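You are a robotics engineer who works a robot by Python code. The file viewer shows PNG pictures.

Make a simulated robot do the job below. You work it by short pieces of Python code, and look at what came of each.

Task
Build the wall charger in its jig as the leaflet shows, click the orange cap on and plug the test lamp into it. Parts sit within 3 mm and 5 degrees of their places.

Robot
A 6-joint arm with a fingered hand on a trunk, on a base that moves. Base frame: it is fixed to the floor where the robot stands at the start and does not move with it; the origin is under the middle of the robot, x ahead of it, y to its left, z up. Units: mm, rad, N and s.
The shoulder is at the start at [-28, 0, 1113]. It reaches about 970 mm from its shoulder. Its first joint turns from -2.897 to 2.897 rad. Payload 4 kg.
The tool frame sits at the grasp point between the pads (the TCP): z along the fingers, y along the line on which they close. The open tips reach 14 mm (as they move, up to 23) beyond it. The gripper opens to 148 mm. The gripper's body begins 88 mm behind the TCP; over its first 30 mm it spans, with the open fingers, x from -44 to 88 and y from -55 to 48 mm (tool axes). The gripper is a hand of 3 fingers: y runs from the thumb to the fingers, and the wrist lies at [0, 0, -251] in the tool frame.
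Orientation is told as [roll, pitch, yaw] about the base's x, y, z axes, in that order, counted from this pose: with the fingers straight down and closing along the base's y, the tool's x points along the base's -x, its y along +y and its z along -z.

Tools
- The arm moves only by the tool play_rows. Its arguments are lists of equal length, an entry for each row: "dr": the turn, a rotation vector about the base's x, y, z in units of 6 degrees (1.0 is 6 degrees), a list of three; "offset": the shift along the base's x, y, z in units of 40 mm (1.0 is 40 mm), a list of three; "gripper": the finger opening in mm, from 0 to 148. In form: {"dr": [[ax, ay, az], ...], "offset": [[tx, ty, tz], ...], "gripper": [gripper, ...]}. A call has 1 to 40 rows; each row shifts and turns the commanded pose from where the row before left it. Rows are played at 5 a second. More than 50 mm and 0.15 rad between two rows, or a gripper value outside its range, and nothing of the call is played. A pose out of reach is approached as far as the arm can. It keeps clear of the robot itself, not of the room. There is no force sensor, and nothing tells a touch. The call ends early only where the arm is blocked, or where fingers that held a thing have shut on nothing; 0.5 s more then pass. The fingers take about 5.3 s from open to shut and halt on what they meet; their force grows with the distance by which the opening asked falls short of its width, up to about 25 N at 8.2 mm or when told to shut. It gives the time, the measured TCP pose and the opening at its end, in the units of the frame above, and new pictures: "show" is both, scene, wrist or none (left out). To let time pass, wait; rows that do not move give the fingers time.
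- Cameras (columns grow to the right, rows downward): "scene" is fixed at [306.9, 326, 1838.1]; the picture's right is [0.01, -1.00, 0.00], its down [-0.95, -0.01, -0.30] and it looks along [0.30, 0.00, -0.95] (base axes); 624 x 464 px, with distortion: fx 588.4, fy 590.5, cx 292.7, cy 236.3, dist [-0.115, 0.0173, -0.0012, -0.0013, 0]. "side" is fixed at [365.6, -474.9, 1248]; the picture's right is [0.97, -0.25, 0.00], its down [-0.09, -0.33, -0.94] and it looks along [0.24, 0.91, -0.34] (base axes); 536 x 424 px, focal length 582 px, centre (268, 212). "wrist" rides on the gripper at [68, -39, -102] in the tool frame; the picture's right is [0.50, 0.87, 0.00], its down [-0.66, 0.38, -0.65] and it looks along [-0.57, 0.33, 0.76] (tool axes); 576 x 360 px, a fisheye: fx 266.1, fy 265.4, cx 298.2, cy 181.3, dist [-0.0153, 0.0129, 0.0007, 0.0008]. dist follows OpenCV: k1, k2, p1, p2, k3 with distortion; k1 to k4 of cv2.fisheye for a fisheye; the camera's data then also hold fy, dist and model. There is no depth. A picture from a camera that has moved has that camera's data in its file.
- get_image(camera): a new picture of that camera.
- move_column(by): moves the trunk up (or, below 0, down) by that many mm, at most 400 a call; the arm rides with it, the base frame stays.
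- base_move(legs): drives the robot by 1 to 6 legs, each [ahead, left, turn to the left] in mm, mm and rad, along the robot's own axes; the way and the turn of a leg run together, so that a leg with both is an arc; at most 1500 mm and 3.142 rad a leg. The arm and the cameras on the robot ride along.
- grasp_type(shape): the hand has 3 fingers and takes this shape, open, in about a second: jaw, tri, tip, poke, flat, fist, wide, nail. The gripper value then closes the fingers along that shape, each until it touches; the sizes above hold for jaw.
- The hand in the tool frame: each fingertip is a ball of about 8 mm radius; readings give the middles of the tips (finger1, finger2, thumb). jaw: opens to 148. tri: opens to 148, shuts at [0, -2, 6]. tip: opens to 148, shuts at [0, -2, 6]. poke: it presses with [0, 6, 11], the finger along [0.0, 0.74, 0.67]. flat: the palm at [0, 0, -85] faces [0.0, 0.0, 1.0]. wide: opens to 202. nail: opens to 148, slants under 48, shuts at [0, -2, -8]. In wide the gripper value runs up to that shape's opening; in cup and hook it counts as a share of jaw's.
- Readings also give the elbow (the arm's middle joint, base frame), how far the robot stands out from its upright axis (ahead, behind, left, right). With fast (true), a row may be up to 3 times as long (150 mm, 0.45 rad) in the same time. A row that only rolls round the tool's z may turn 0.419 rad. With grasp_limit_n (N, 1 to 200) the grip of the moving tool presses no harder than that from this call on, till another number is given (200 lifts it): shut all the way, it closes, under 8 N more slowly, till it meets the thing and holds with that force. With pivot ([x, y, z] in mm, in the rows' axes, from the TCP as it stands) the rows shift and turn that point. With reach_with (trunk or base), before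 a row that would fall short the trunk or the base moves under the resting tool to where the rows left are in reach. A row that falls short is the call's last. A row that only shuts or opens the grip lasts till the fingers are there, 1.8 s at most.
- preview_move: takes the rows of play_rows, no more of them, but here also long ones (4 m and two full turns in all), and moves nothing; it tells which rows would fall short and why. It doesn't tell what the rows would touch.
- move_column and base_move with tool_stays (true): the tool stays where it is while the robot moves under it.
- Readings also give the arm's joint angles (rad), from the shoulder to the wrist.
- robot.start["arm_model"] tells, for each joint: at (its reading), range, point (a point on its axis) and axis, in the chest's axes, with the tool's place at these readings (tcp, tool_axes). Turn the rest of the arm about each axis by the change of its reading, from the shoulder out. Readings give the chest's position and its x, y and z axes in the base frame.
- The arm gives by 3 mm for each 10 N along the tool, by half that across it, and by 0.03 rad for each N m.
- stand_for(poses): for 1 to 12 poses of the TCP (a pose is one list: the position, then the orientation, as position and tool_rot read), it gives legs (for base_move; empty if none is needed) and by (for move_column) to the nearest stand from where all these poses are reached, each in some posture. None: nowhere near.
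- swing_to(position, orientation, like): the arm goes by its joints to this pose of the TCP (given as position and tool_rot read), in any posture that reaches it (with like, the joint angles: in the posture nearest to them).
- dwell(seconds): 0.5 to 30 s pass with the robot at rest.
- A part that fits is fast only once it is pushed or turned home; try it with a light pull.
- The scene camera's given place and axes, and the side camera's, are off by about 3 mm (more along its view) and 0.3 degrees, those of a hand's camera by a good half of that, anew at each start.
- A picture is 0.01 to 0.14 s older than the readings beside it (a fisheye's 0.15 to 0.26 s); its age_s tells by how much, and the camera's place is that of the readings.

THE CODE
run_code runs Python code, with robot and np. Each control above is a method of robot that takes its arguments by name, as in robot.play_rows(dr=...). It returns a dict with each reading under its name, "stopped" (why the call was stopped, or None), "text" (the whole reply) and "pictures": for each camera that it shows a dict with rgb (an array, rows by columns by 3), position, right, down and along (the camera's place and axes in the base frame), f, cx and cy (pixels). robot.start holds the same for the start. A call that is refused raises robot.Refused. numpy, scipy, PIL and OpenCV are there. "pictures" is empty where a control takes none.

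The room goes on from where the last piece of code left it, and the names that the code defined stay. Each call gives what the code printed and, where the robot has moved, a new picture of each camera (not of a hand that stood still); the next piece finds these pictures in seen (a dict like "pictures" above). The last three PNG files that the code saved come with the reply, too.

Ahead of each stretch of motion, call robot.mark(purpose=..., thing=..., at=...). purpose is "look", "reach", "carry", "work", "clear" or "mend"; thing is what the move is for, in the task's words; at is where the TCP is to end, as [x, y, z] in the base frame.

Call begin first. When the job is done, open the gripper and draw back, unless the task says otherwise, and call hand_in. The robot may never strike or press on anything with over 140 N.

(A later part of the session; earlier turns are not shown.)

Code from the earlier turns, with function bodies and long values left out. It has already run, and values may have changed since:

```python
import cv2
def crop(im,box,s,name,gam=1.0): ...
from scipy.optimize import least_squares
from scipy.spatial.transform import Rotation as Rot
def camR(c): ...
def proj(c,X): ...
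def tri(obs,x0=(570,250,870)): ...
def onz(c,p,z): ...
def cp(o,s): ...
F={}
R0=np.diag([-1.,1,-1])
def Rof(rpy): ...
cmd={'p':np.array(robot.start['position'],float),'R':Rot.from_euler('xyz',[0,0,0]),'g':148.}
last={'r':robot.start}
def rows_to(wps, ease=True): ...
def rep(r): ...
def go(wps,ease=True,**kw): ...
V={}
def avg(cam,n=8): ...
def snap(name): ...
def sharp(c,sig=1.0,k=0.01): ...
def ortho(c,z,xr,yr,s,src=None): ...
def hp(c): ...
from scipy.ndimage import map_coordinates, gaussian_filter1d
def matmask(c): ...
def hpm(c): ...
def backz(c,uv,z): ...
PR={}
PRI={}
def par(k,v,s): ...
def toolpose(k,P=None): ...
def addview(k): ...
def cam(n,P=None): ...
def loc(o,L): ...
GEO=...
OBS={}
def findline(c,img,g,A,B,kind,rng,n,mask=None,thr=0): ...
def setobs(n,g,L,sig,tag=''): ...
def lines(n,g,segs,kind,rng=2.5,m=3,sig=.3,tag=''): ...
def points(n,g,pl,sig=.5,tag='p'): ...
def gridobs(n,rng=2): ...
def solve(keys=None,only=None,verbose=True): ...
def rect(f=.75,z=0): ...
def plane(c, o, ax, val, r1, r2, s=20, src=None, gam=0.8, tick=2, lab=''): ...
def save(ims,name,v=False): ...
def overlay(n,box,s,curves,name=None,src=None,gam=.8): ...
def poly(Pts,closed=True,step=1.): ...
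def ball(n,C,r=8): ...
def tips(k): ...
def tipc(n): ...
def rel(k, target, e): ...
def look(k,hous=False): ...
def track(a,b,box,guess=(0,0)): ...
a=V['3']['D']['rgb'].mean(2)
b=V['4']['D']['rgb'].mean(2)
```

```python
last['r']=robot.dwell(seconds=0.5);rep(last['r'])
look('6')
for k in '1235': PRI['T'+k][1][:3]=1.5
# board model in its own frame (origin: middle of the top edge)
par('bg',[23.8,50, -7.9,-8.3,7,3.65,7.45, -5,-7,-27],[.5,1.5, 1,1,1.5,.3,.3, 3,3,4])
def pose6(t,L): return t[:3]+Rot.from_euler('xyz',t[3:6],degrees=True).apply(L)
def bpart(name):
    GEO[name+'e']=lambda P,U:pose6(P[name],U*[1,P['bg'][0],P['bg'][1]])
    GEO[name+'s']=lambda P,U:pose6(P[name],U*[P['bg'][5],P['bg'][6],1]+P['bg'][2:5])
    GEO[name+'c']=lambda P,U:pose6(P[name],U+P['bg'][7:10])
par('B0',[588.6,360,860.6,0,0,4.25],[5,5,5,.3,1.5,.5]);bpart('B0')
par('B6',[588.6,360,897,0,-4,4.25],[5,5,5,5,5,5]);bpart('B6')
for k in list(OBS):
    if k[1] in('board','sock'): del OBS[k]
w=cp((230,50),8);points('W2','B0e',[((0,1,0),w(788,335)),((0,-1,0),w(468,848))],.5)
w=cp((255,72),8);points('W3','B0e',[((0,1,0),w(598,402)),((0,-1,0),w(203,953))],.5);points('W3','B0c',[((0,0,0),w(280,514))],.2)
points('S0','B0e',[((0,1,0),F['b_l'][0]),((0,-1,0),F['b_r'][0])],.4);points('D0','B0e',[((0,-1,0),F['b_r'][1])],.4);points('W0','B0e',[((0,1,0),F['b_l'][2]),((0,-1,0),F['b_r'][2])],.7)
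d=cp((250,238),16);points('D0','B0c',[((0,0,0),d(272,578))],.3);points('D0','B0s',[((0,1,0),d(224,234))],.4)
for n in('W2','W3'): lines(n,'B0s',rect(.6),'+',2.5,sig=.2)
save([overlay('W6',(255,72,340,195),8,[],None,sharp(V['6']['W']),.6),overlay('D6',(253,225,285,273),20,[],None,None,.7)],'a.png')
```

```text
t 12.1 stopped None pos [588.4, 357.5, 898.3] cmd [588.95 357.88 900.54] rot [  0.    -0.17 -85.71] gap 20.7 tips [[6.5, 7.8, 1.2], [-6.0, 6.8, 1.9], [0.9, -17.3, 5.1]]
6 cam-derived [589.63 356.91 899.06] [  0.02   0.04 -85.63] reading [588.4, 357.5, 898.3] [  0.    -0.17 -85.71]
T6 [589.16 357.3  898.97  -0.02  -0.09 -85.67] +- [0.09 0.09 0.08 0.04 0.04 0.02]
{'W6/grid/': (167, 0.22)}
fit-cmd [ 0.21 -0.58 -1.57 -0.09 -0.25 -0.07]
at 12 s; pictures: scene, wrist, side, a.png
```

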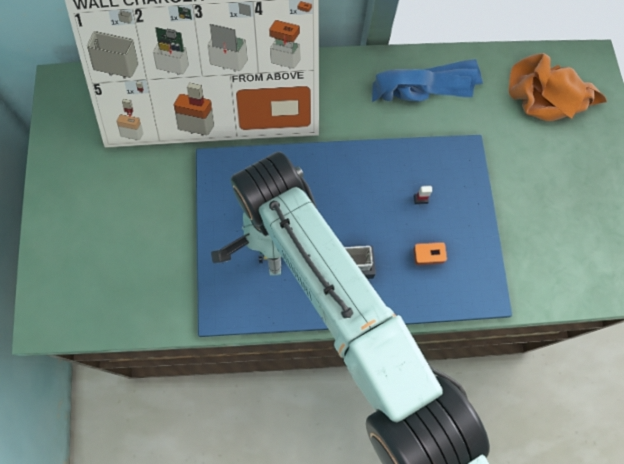

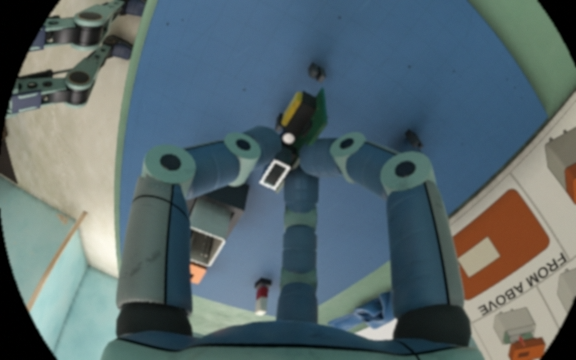

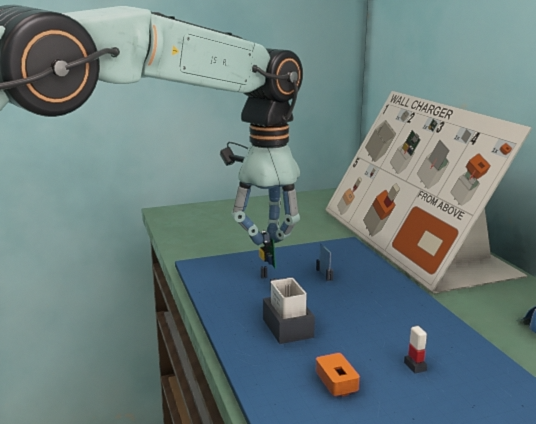

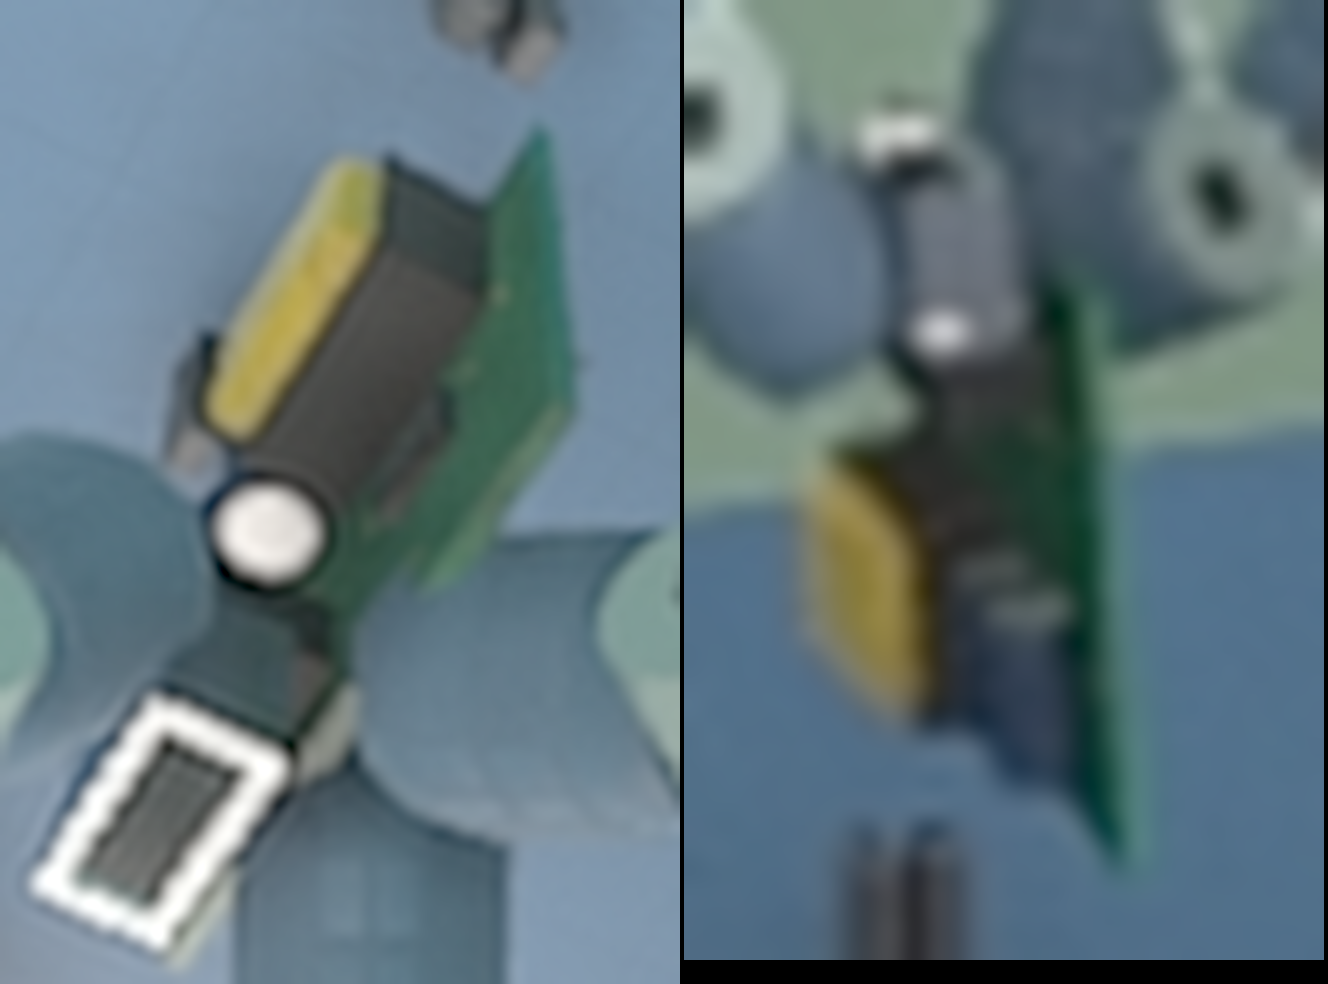

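```python
w=cp((255,72),8);d=cp((253-684/20,225),20)
points('W6','B6e',[((0,1,0),w(568,404)),((0,-1,0),w(174,966)),((0,1,-1),w(540,124))],.35);points('W6','B6c',[((0,0,0),w(269,532))],.2)
points('D6','B6e',[((0,-1,-1),d(1138,872))],.4);points('D6','B6s',[((0,1,0),d(898,133))],.4);points('D6','B6c',[((0,0,0),d(990,570))],.4)
setobs('D6','B6e',[(np.array([0,-1,-t]),np.array(d(*p)),np.array([1,-.09])) for t,p in [(.15,(1100,360)),(.5,(1115,580)),(.85,(1132,790))]],.3,'l')
solve(['B0','B6','bg'],lambda o:o[1][0]=='B',False)
for n,g in(('W2','B0s'),('W3','B0s'),('W6','B6s')): lines(n,g,rect(.6),'+',2.5,sig=.2)
solve(['B0','B6','bg'],lambda o:o[1][0]=='B')
def bcur(b): return [(poly(GEO[b+'e'](PR,np.array([[0,1,0],[0,-1,0],[0,-1,-1],[0,1,-1.]]))),(255,255,0)),(poly(GEO[b+'s'](PR,np.array([[1,1,0],[1,-1,0],[-1,-1,0],[-1,1,0.]]))),(255,0,0))]
save([overlay('W6',(255,72,340,195),8,bcur('B6'),None,sharp(V['6']['W']),.6),overlay('D6',(253,225,285,273),20,bcur('B6'),None,None,.7)],'a.png')
```

```text
B0 [588.52 360.   860.45  -0.14  -0.47   4.42] +- [0.14 0.19 0.32 0.24 0.39 0.26]
B6 [588.71 360.5  897.22  -0.83  -3.54   5.06] +- [0.16 0.22 0.35 0.27 0.3  0.25]
bg [ 24.01  49.74  -7.95  -8.62   7.25   3.65   7.41  -4.6   -7.   -28.69] +- [0.12 0.67 0.15 0.25 0.37 0.03 0.04 0.19 0.27 0.45]
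{'W2/B0e/p': (4, 0.41), 'W3/B0e/p': (4, 0.35), 'W3/B0c/p': (2, 0.02), 'S0/B0e/p': (4, 0.16), 'D0/B0e/p': (2, 0.13), 'W0/B0e/p': (4, 0.16), 'D0/B0c/p': (2, 0.17), 'D0/B0s/p': (2, 0.11), 'W2/B0s/+': (12, 0.28), 'W3/B0s/+': (12, 0.24), 'W6/B6e/p': (6, 0.11), 'W6/B6c/p': (2, 0.02), 'D6/B6e/p': (2, 0.17), 'D6/B6s/p': (2, 0.03), 'D6/B6c/p': (2, 0.18), 'D6/B6e/l': (3, 0.1), 'W6/B6s/+': (12, 0.1)}
at 12 s; pictures: a.png
```

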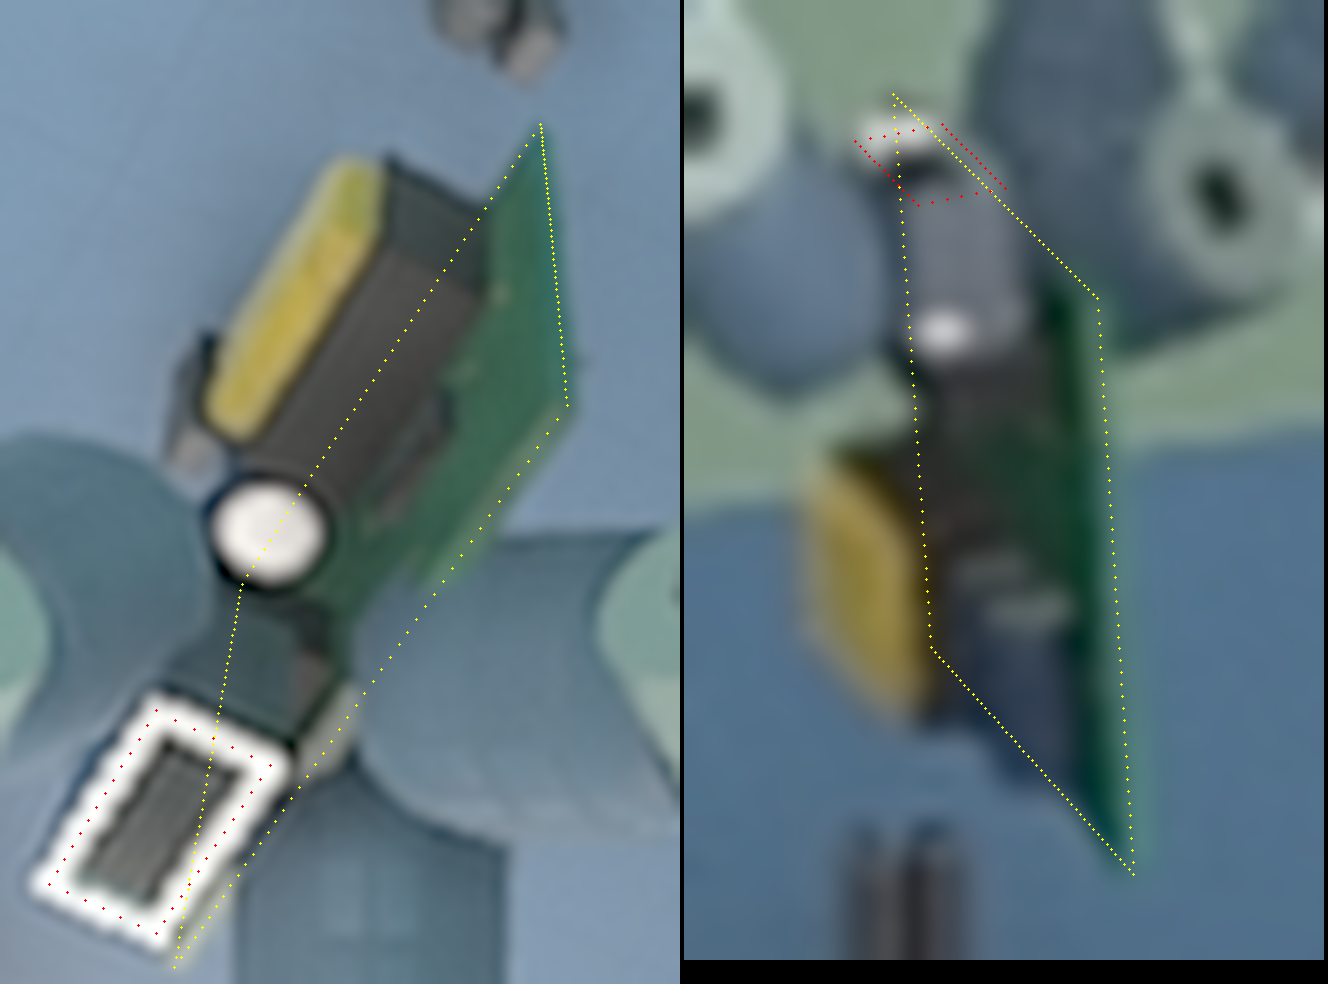

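```python
def curve(ctrl,E,G,n,settle=2,gspan=(0,1),pre=None,post=None,**kw):
    # Bezier path from the commanded pose through the control points
    rows=dict(dr=[],offset=[],gripper=[]);keep=dict(cmd)
    if pre:
        rows,(p,R,g)=rows_to(pre,False);cmd.update(p=p,R=R,g=g)
    C=np.array([cmd['p']]+[np.array(c,float) for c in ctrl]);t=np.linspace(0,1,n+1);u=t*t*(3-2*t)
    from math import comb
    m=len(C)-1;Pts=sum(comb(m,i)*(u**i*(1-u)**(m-i))[:,None]*C[i] for i in range(m+1))
    R1=cmd['R'] if E is None else (E if isinstance(E,Rot) else Rot.from_euler('xyz',E,degrees=True));rv=(R1*cmd['R'].inv()).as_rotvec();G=cmd['g'] if G is None else G
    for i in range(n):
        rows['dr'].append((rv*(u[i+1]-u[i])/np.radians(6)).tolist());rows['offset'].append(((Pts[i+1]-Pts[i])/40).tolist())
        rows['gripper'].append(float(cmd['g']+(G-cmd['g'])*np.clip((t[i+1]-gspan[0])/(gspan[1]-gspan[0]),0,1)))
    cmd.update(p=C[-1],R=R1,g=G)
    if post:
        r2,(p,R,g)=rows_to(post,False);cmd.update(p=p,R=R,g=g)
        for k in rows: rows[k]+=r2[k]
    for i in range(settle): rows['dr'].append([0,0,0]);rows['offset'].append([0,0,0]);rows['gripper'].append(float(cmd['g']))
    if kw.pop('preview',False): cmd.update(keep);print(robot.preview_move(**rows)['text']);return Pts
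    try: r=robot.play_rows(**rows,**kw)
    except Exception: cmd.update(keep);raise
    last['r']=r;rep(r);return r
def place(k,part,pos,eul=(0,0,4.25)):
    # commanded pose that takes the part (pose fitted in view k) to pos, eul
    t=PR[part] if isinstance(part,str) else part;dR=Rot.from_euler('xyz',eul,degrees=True)*Rot.from_euler('xyz',t[3:6],degrees=True).inv();T=PR['T'+k][:3]
    newT=np.array(pos)+dR.apply(T-t[:3]);c=V[k]['cmd']
    return c[0]+newT-T,dR*Rot.from_euler('xyz',c[1],degrees=True)
def inH(X):
    h=PR['hous'];return Rot.from_euler('z',-h[2],degrees=True).apply(np.array(X)-[h[0],h[1],h[3]])
p,R=place('6','B6',loc(PR['hous'],[7.9,0,54])[0]);print(p,R.as_euler('xyz',degrees=True))
robot.mark(purpose='carry',thing='circuit board',at=(p-[0,0,42]).tolist())
r=curve([cmd['p']+[0,0,55],p+[0,0,30],p],R,None,14)
look('7',hous=[0,2])
def carrypose(k0,part,k1):
    p0,R0_=toolpose(k0);p1,R1=toolpose(k1);t=PR[part];dR=R1@R0_.T
    return np.r_[p1+dR@(t[:3]-p0),(Rot.from_matrix(dR)*Rot.from_euler('xyz',t[3:6],degrees=True)).as_euler('xyz',degrees=True)]
par('B7',carrypose('6','B6','7'),[.4,.4,.4,.4,.4,.4]);bpart('B7');print(PR['B7'],inH(GEO['B7e'](PR,np.array([[0,1,-1],[0,-1,-1.]]))))
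save([overlay('W7',(255,45,355,195),7,bcur('B7'),None,sharp(V['7']['W']),.6),overlay('D7',(265,230,315,305),14,bcur('B7'),None,None,.7)],'a.png')
```

```text
[588.01 216.32 931.36] [ -3.48   0.95 -86.43]
t 14.6 stopped stopped in row 11: the held thing left the tool; the commanded pose is now the measured one pos [588.8, 227.6, 945.1] cmd [588.01 216.32 931.36] rot [ -2.64   0.97 -86.12] gap 16.1 tips [[13.6, 8.2, 5.9], [-14.1, 7.9, 5.3], [-0.2, -16.0, 5.2]]
7 cam-derived [587.31 227.4  943.58] [ -2.58   1.05 -86.16] reading [588.8, 227.6, 945.1] [ -2.64   0.97 -86.12]
T7 [588.5  229.   944.17  -2.58   1.03 -86.13] +- [0.11 0.12 0.12 0.04 0.04 0.02]
{'W7/grid/': (152, 0.22), 'W7/hous/+': (6, 0.1)}
fit-cmd [ 0.49 12.68 12.8   0.9   0.08  0.3 ]
[588.   232.23 942.5    0.33  -1.     4.59] [[  9.88  37.51  18.79]
 [ 10.19 -10.51  18.51]]
at 15 s; pictures: scene, wrist, side, a.png
```

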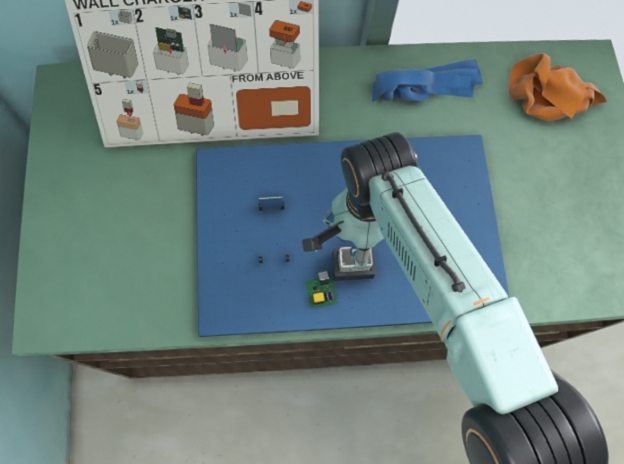

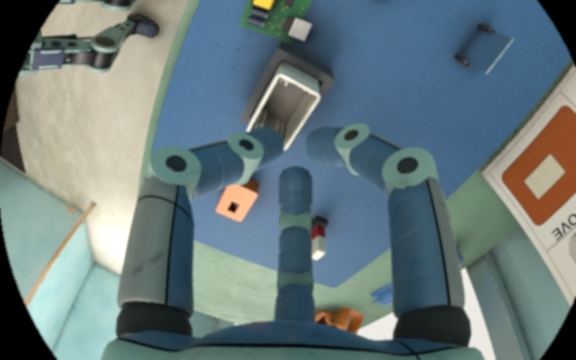

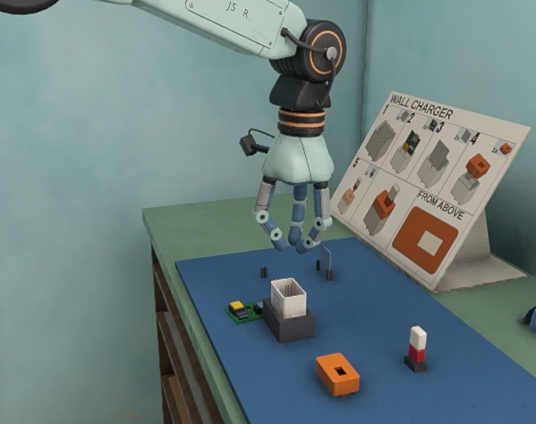

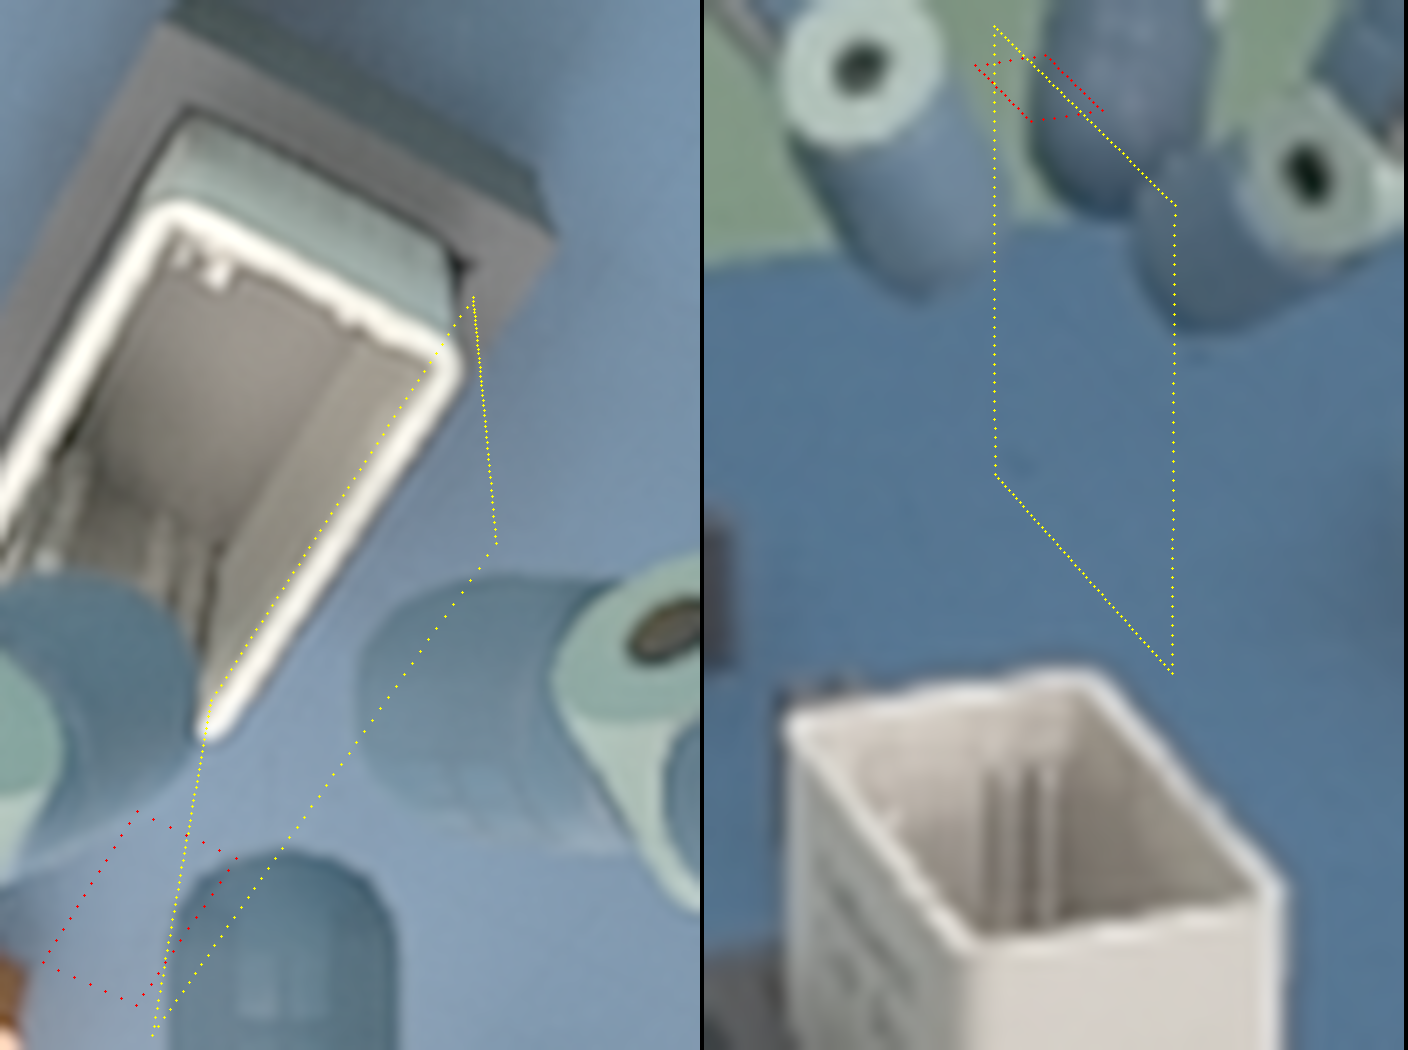

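```python
print(last['r']['text'])
cmd['p']=np.array([588.3,228.8,945.0]);cmd['R']=Rot.from_euler('xyz',last['r']['tool_rot']);V['7']['cmd']=(cmd['p'].copy(),cmd['R'].as_euler('xyz',degrees=True))
del PR['B7']
overlay('S7',(295,245,385,315),14,[],'a.png',None,.7)
overlay('D7',(215,272,320,347),13,[],'b.png',None,.7)
overlay('W7',(230,0,340,80),12,[],'c.png',sharp(V['7']['W']),.7);
```

```text
time: 14.6
position: [588.8, 227.6, 945.1]
tool_rot: [-0.046, 0.017, -1.503]
finger_gap: 16.1
shape: jaw
fingertips: [[13.6, 8.2, 5.9], [-14.1, 7.9, 5.3], [-0.2, -16.0, 5.2]]
joint angles: [-0.353, 0.843, 0.0, 0.984, -0.021, 1.218, 0.29]
elbow: [286.7, 107.1, 1291.0]
joints allow a turn about the tool's z of: [2.618, -3.316]
trunk travel left (down, up): [-263.0, 54.0]
robot x, y, heading: [-0.6, -3.2, -0.004]
stands out: [651.0, 286.0, 336.0, 260.0]
chest position: [-56.9, -0.3, 1116.5]
chest axes: [[0.9896, 0.0, -0.1436], [0.0, 1.0, 0.0], [0.1436, 0.0, 0.9896]]
stopped in row 11: the held thing left the tool; the commanded pose is now the measured one
at 15 s; pictures: a.png, b.png, c.png
```

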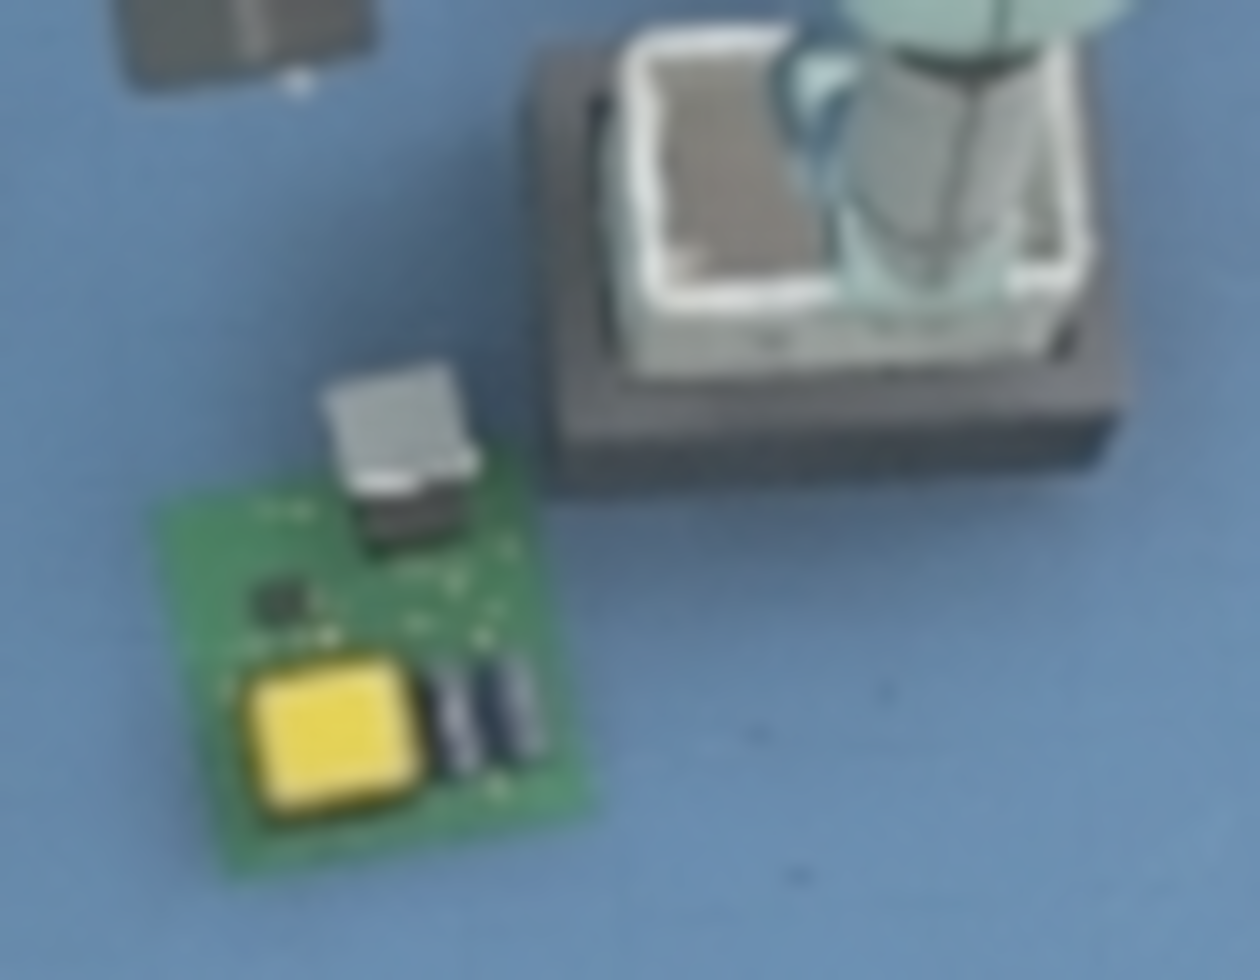

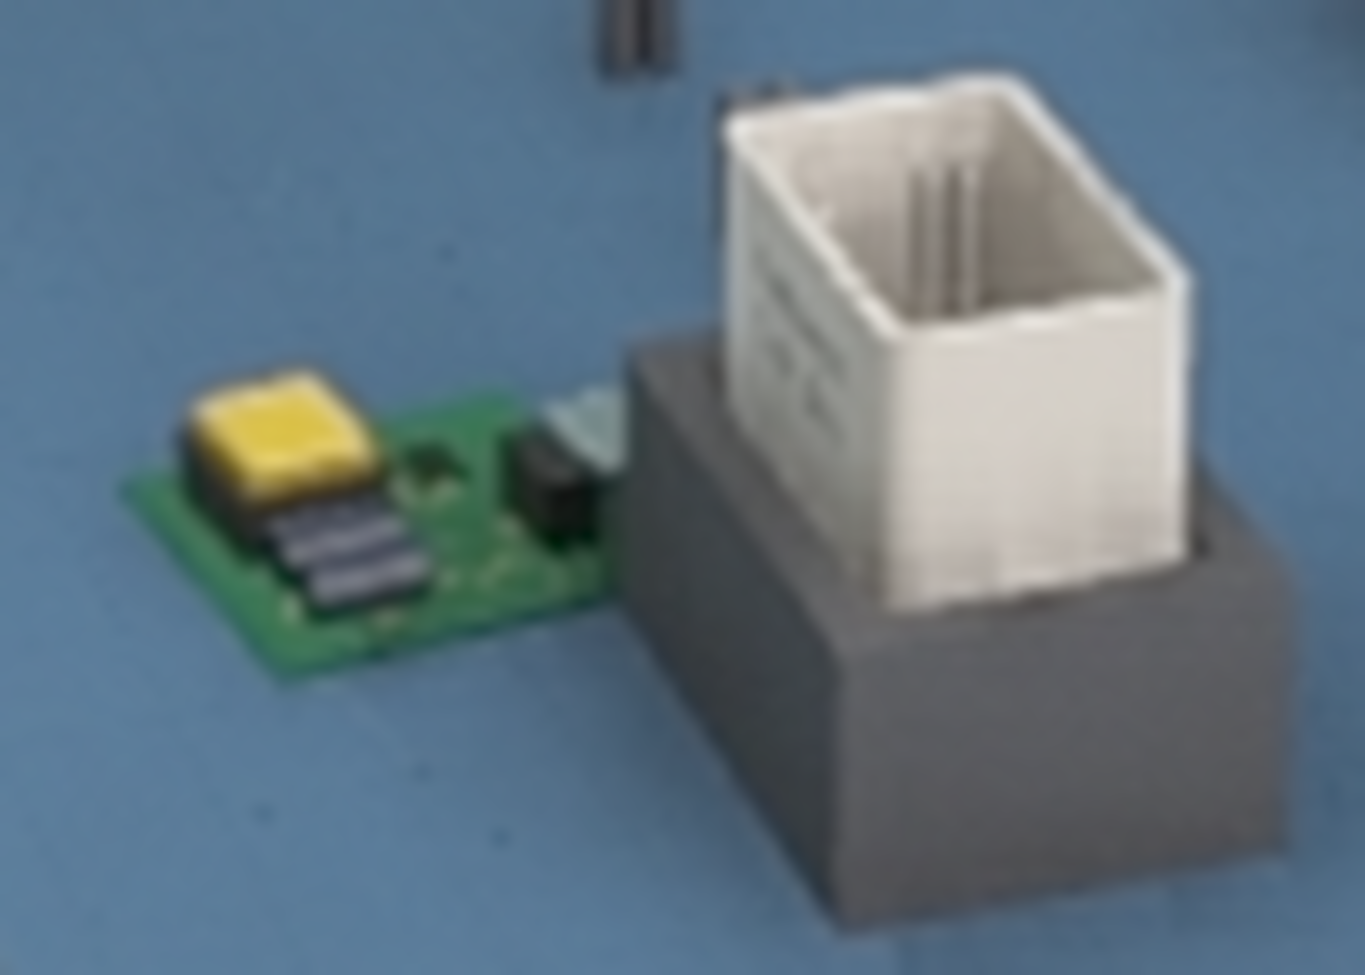

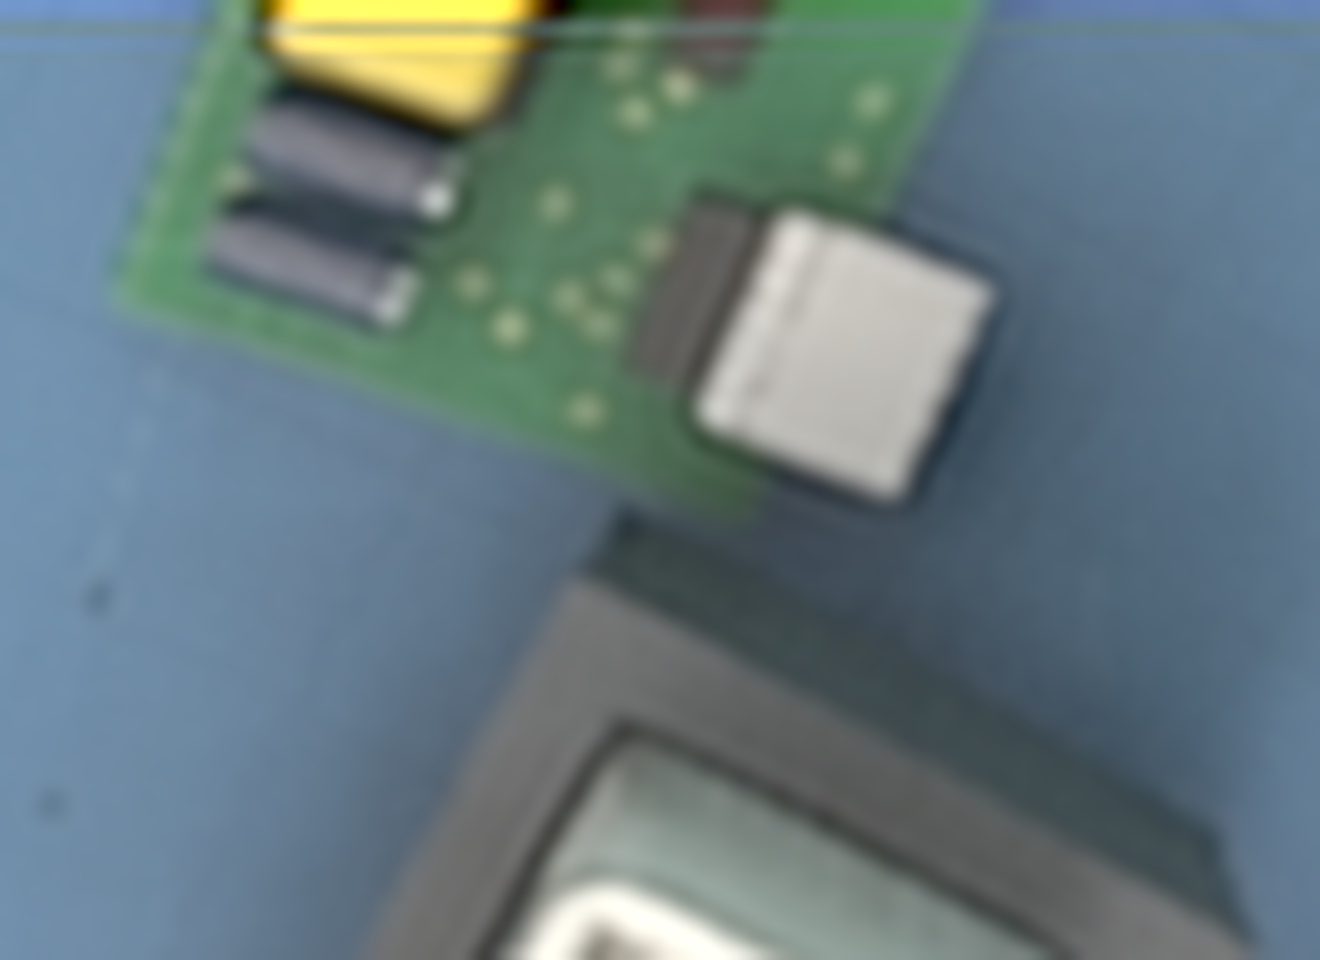

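```python
zt=PR['grid'][5]
s=cp((295,245),14);d=cp((215,272),13);w=cp((230,0),12)
print('TL',backz(cam('S7'),s(148,505),zt+1.6),backz(cam('D7'),d(515,385),zt+1.6))
print('BL',backz(cam('S7'),s(225,882),zt+1.6),backz(cam('D7'),d(115,480),zt+1.6))
print('BR',backz(cam('S7'),s(603,812),zt+1.6),backz(cam('D7'),d(283,682),zt+1),backz(cam('W7'),w(110,305),zt+1.6))
print('TR',backz(cam('S7'),s(522,440),zt+1.6),backz(cam('W7'),w(752,530),zt+1.6))
print('yellow',tri([(cam('S7'),s(333,735)),(cam('D7'),d(280,422))]))
print('sock BL',tri([(cam('S7'),s(350,492)),(cam('D7'),d(542,405)),(cam('W7'),w(788,205))]))
print(GEO['jig'](PR,np.array([[-1,1,0],[1,1,0.]])))
Lb=np.array([554.7,282.3,10.3,zt])
save([plane(cam('S7'),Lb,'z',1.6,(-56,14),(-34,30),11,tick=4),plane(cam('S7'),Lb,'z',13,(-56,14),(-34,30),11,tick=4)],'a.png')
save([plane(cam('W7'),Lb,'z',1.6,(-56,14),(-34,30),11,tick=4),plane(cam('W7'),Lb,'z',13,(-56,14),(-34,30),11,tick=4)],'b.png')
save([plane(cam('W6'),lambda L:pose6(PR['B6'],L),'y',18.5,(-20,6),(-55,5),15,sharp(V['6']['W']),.6),plane(cam('D7'),Lb,'y',-2,(-56,14),(-10,24),14,gam=.6)],'c.png')
```

```text
TL [[550.33 303.05 812.07]] [[551.66 303.4  812.07]]
BL [[501.89 292.89 812.07]] [[501.48 292.95 812.07]]
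BR [[511.46 245.13 812.07]] [[511.21 244.97 811.47]] [[511.76 245.82 812.07]]
TR [[559.52 255.22 812.07]] [[560.69 255.65 812.07]]
yellow (array([518.42, 279.86, 824.25]), array([ 0.  , -0.02, -0.01,  0.  ]))
sock BL (array([549.2 , 278.21, 823.18]), array([-0.26,  0.32,  0.23, -0.07, -0.04,  0.1 ]))
[[551.65 252.   843.96]
 [602.39 255.84 843.96]]
at 15 s; pictures: a.png, b.png, c.png
```

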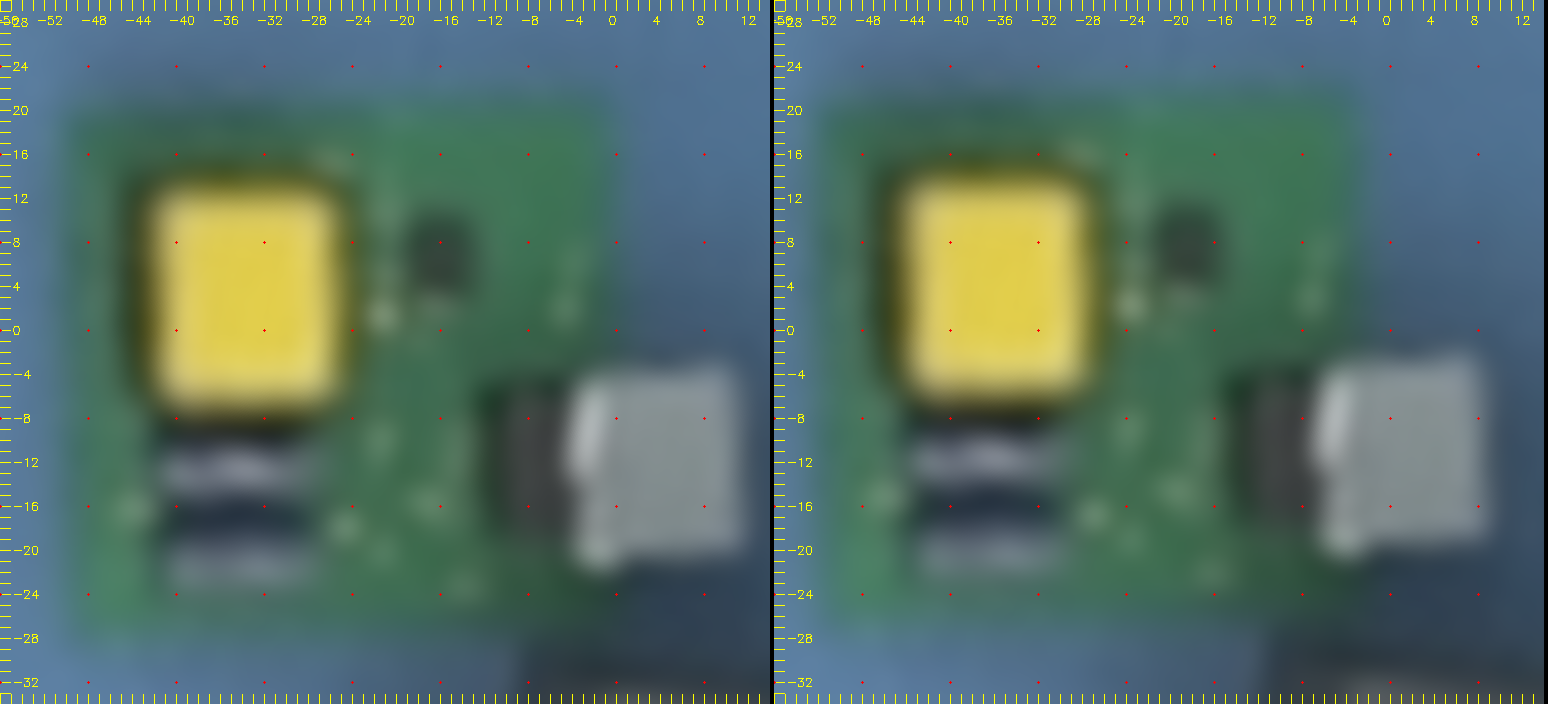

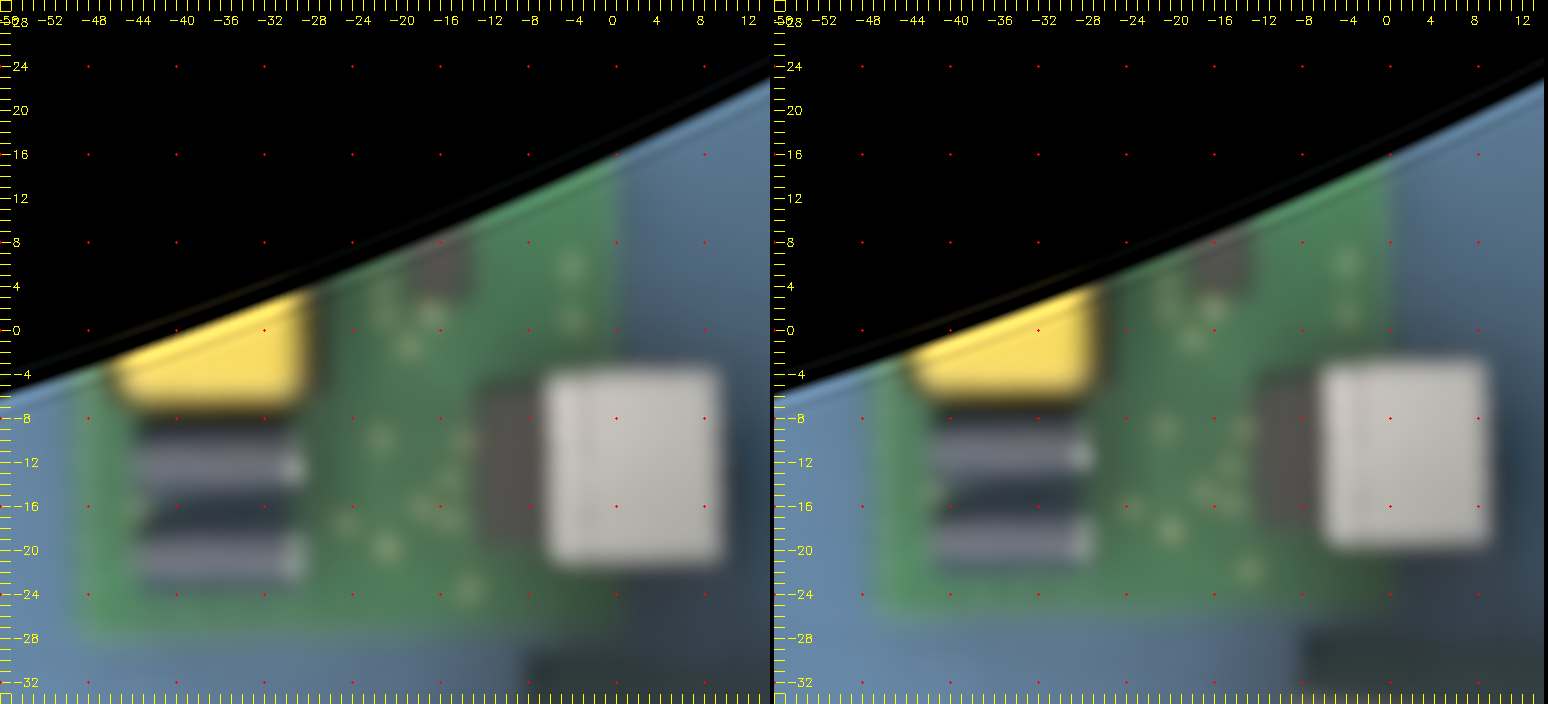

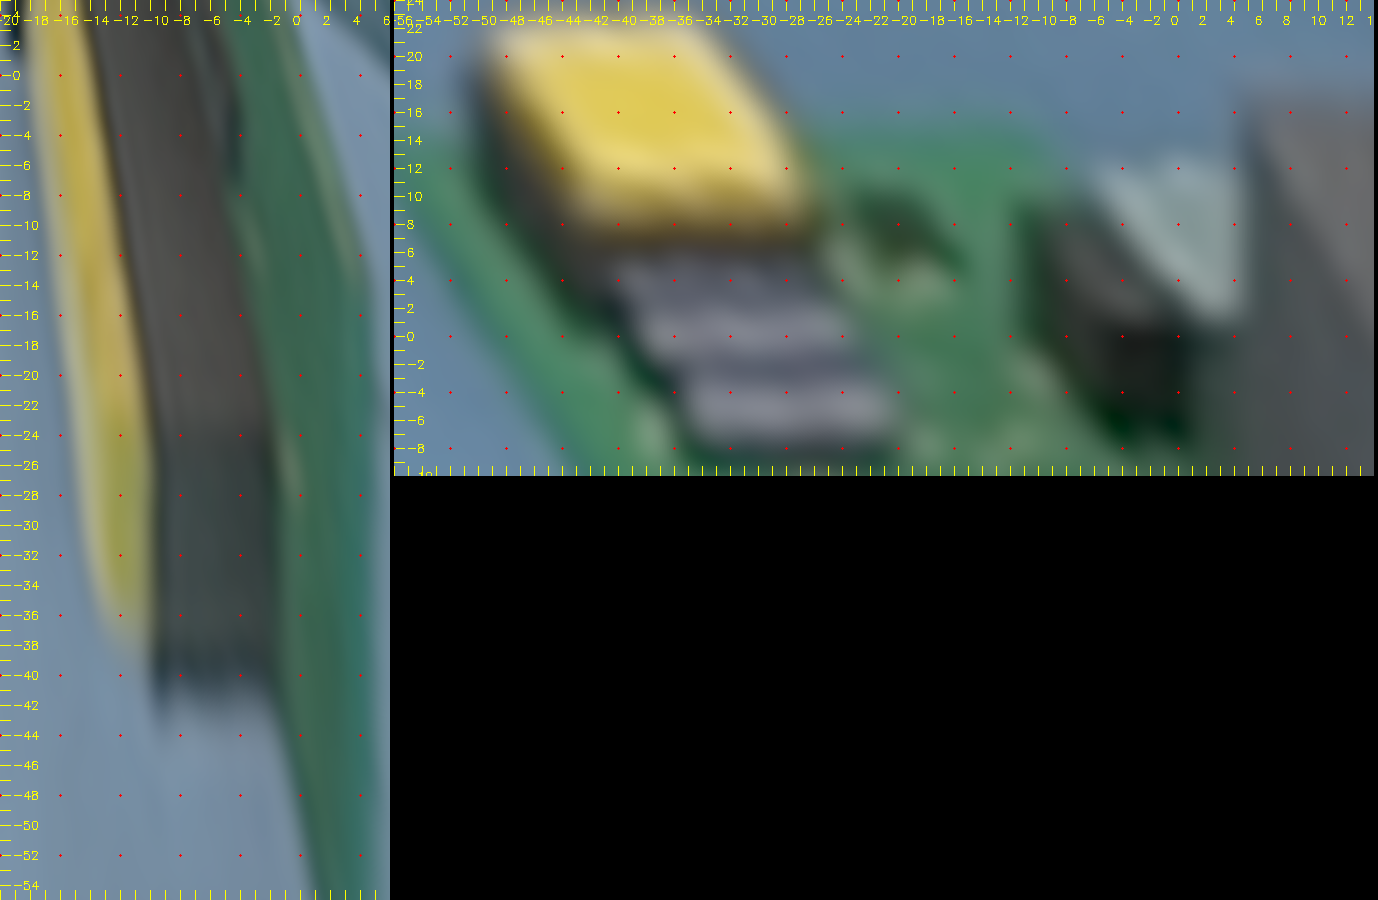

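```python
AM=robot.start['arm_model'];CH=np.array(robot.start['chest axes']).T;CP=np.array(robot.start['chest position'])
JI=[0,1,3,4,5,6]
def fk(q,pts=False):
    Rr=np.eye(3);t=np.zeros(3);out=[]
    for j,a in zip(JI,q):
        ax=np.array(AM['axis'][j]);p=np.array(AM['point'][j]);out.append(CP+CH@(Rr@p+t))
        Rj=Rot.from_rotvec(ax/np.linalg.norm(ax)*(a-AM['at'][j])).as_matrix();t=t+Rr@(p-Rj@p);Rr=Rr@Rj
    if pts: return np.array(out)
    return CP+CH@(Rr@AM['tcp']+t),CH@Rr@np.array(AM['tool_axes']).T
def ik(p,Rm,q0):
    f=lambda q:(lambda a:np.r_[(a[0]-p)/300,Rot.from_matrix(a[1]@Rm.T).as_rotvec()])(fk(q))
    return least_squares(f,q0).x
qn=lambda:np.array(last['r']['joint angles'])[JI]
print(fk(qn())[0],last['r']['position'])
for k in '12346': print(k,fk(np.array(V[k]['r']['joint angles'])[JI])[0],V[k]['r']['position'])
def chain(wps,q):
    p,Rm=fk(q);R=Rot.from_matrix(Rm@R0)
    for P1,R1 in wps:
        rv=(R1*R.inv()).as_rotvec()
        for i,t in enumerate(np.linspace(0,1,13)[1:]):
            q=ik(p+(np.array(P1)-p)*t,(Rot.from_rotvec(rv*t)*R).as_matrix()@R0,q)
            if i%3==2: print('  ',q)
        p,R=np.array(P1,float),R1;print(P1,fk(q,True)[[2,4]].ravel())
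    return q
E=lambda *a:Rot.from_euler('xyz',a,degrees=True)
Rins=E(0,0,4.25)*E(0,-87,0)*E(0,0,90)
q=chain([((560,250,930),E(0,0,10)),((530,266,825),E(0,0,98)),((535,266,825),E(0,0,94)),((535,260,930),E(0,0,94)),((574,210,930),Rins),((574,210,900),Rins)],qn())
```

```text
[588.02 227.69 942.47] [588.8, 227.6, 945.1]
1 [571.64 198.28 934.99] [571.8, 198.7, 935.5]
2 [587.72 352.38 892.19] [587.1, 350.4, 891.6]
3 [587.32 356.46 863.35] [587.5, 357.3, 863.1]
4 [588.29 356.96 863.  ] [588.2, 358.4, 864.5]
6 [589.49 356.92 898.05] [588.4, 357.5, 898.3]
   [-0.37  0.83  1.03 -0.04  1.19 -0.11]
   [-0.39  0.81  1.07 -0.05  1.15 -0.5 ]
   [-0.4   0.79  1.12 -0.06  1.11 -0.9 ]
   [-0.41  0.77  1.17 -0.07  1.07 -1.3 ]
(560, 250, 930) [ 268.59  115.24 1314.1   559.96  250.   1180.6 ]
   [-0.42  0.79  1.22 -0.07  1.   -1.67]
   [-0.43  0.81  1.25 -0.07  0.94 -2.04]
   [-0.44  0.84  1.28 -0.08  0.89 -2.41]
   [-0.45  0.88  1.3  -0.08  0.83 -2.78]
(530, 266, 825) [ 281.51  134.31 1280.07  529.96  266.   1075.6 ]
   [-0.45  0.88  1.3  -0.08  0.84 -2.77]
   [-0.44  0.88  1.29 -0.08  0.84 -2.75]
   [-0.44  0.88  1.29 -0.08  0.84 -2.73]
   [-0.44  0.89  1.28 -0.08  0.85 -2.72]
(535, 266, 825) [ 283.5   134.31 1276.36  534.96  266.   1075.6 ]
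   [-0.44  0.84  1.29 -0.08  0.88 -2.72]
   [-0.44  0.8   1.29 -0.08  0.92 -2.73]
   [-0.44  0.76  1.29 -0.07  0.97 -2.73]
   [-0.44  0.72  1.28 -0.07  1.02 -2.73]
(535, 260, 930) [ 255.4   117.94 1330.74  534.96  260.   1180.6 ]
   [-0.48  0.55  1.67 -0.46  0.48 -2.37]
   [-0.5   0.52  1.95 -2.05  0.39 -0.79]
   [-0.51  0.64  2.1  -2.61  0.92 -0.22]
   [-0.48  0.87  2.07 -2.74  1.47 -0.09]
(574, 210, 930) [ 276.09  141.68 1283.84  324.43  191.44  943.15]
   [-0.47  0.89  2.06 -2.74  1.48 -0.09]
   [-0.47  0.91  2.05 -2.74  1.49 -0.08]
   [-0.47  0.93  2.03 -2.74  1.5  -0.08]
   [-0.47  0.95  2.02 -2.75  1.5  -0.08]
(574, 210, 900) [ 287.39  147.79 1256.08  324.43  191.44  913.15]
at 15 s; pictures: none, as the robot has not moved
```

```python
Lb=np.array([555.3,279.3,11.3,zt])
th=loc(Lb,[21.5,-7,12])[0];Rp=E(0,0,98);tcp=th-Rp.as_matrix()@R0@[0,-46,5.7];print(tcp)
robot.mark(purpose='mend',thing='circuit board',at=tcp.tolist())
p=tcp+[0,0,62]
r=curve([p+[0,0,55],p],Rp,76,33)
look('8')
overlay('W8',(150,20,450,220),4,tipc('W8'),'a.png');
```

```text
[532.2  270.25 828.17]
t 19.9 stopped None pos [534.4, 266.4, 903.0] cmd [532.2  270.25 890.17] rot [ -0.4   -0.63 124.5 ] gap 62.2 tips [[34.1, 20.5, 5.8], [-35.0, 19.5, 6.8], [0.0, -40.4, 5.6]]
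8 cam-derived [531.69 268.33 904.16] [ -0.42  -0.71 124.52] reading [534.4, 266.4, 903.0] [ -0.4   -0.63 124.5 ]
T8 [532.96 266.45 903.72  -0.4   -0.74 125.52] +- [0.14 0.11 0.08 0.05 0.06 0.02]
{'W8/grid/': (139, 0.21)}
fit-cmd [ 0.76 -3.79 13.55 -0.4  -0.74 27.52]
at 20 s; pictures: scene, wrist, side, a.png
```

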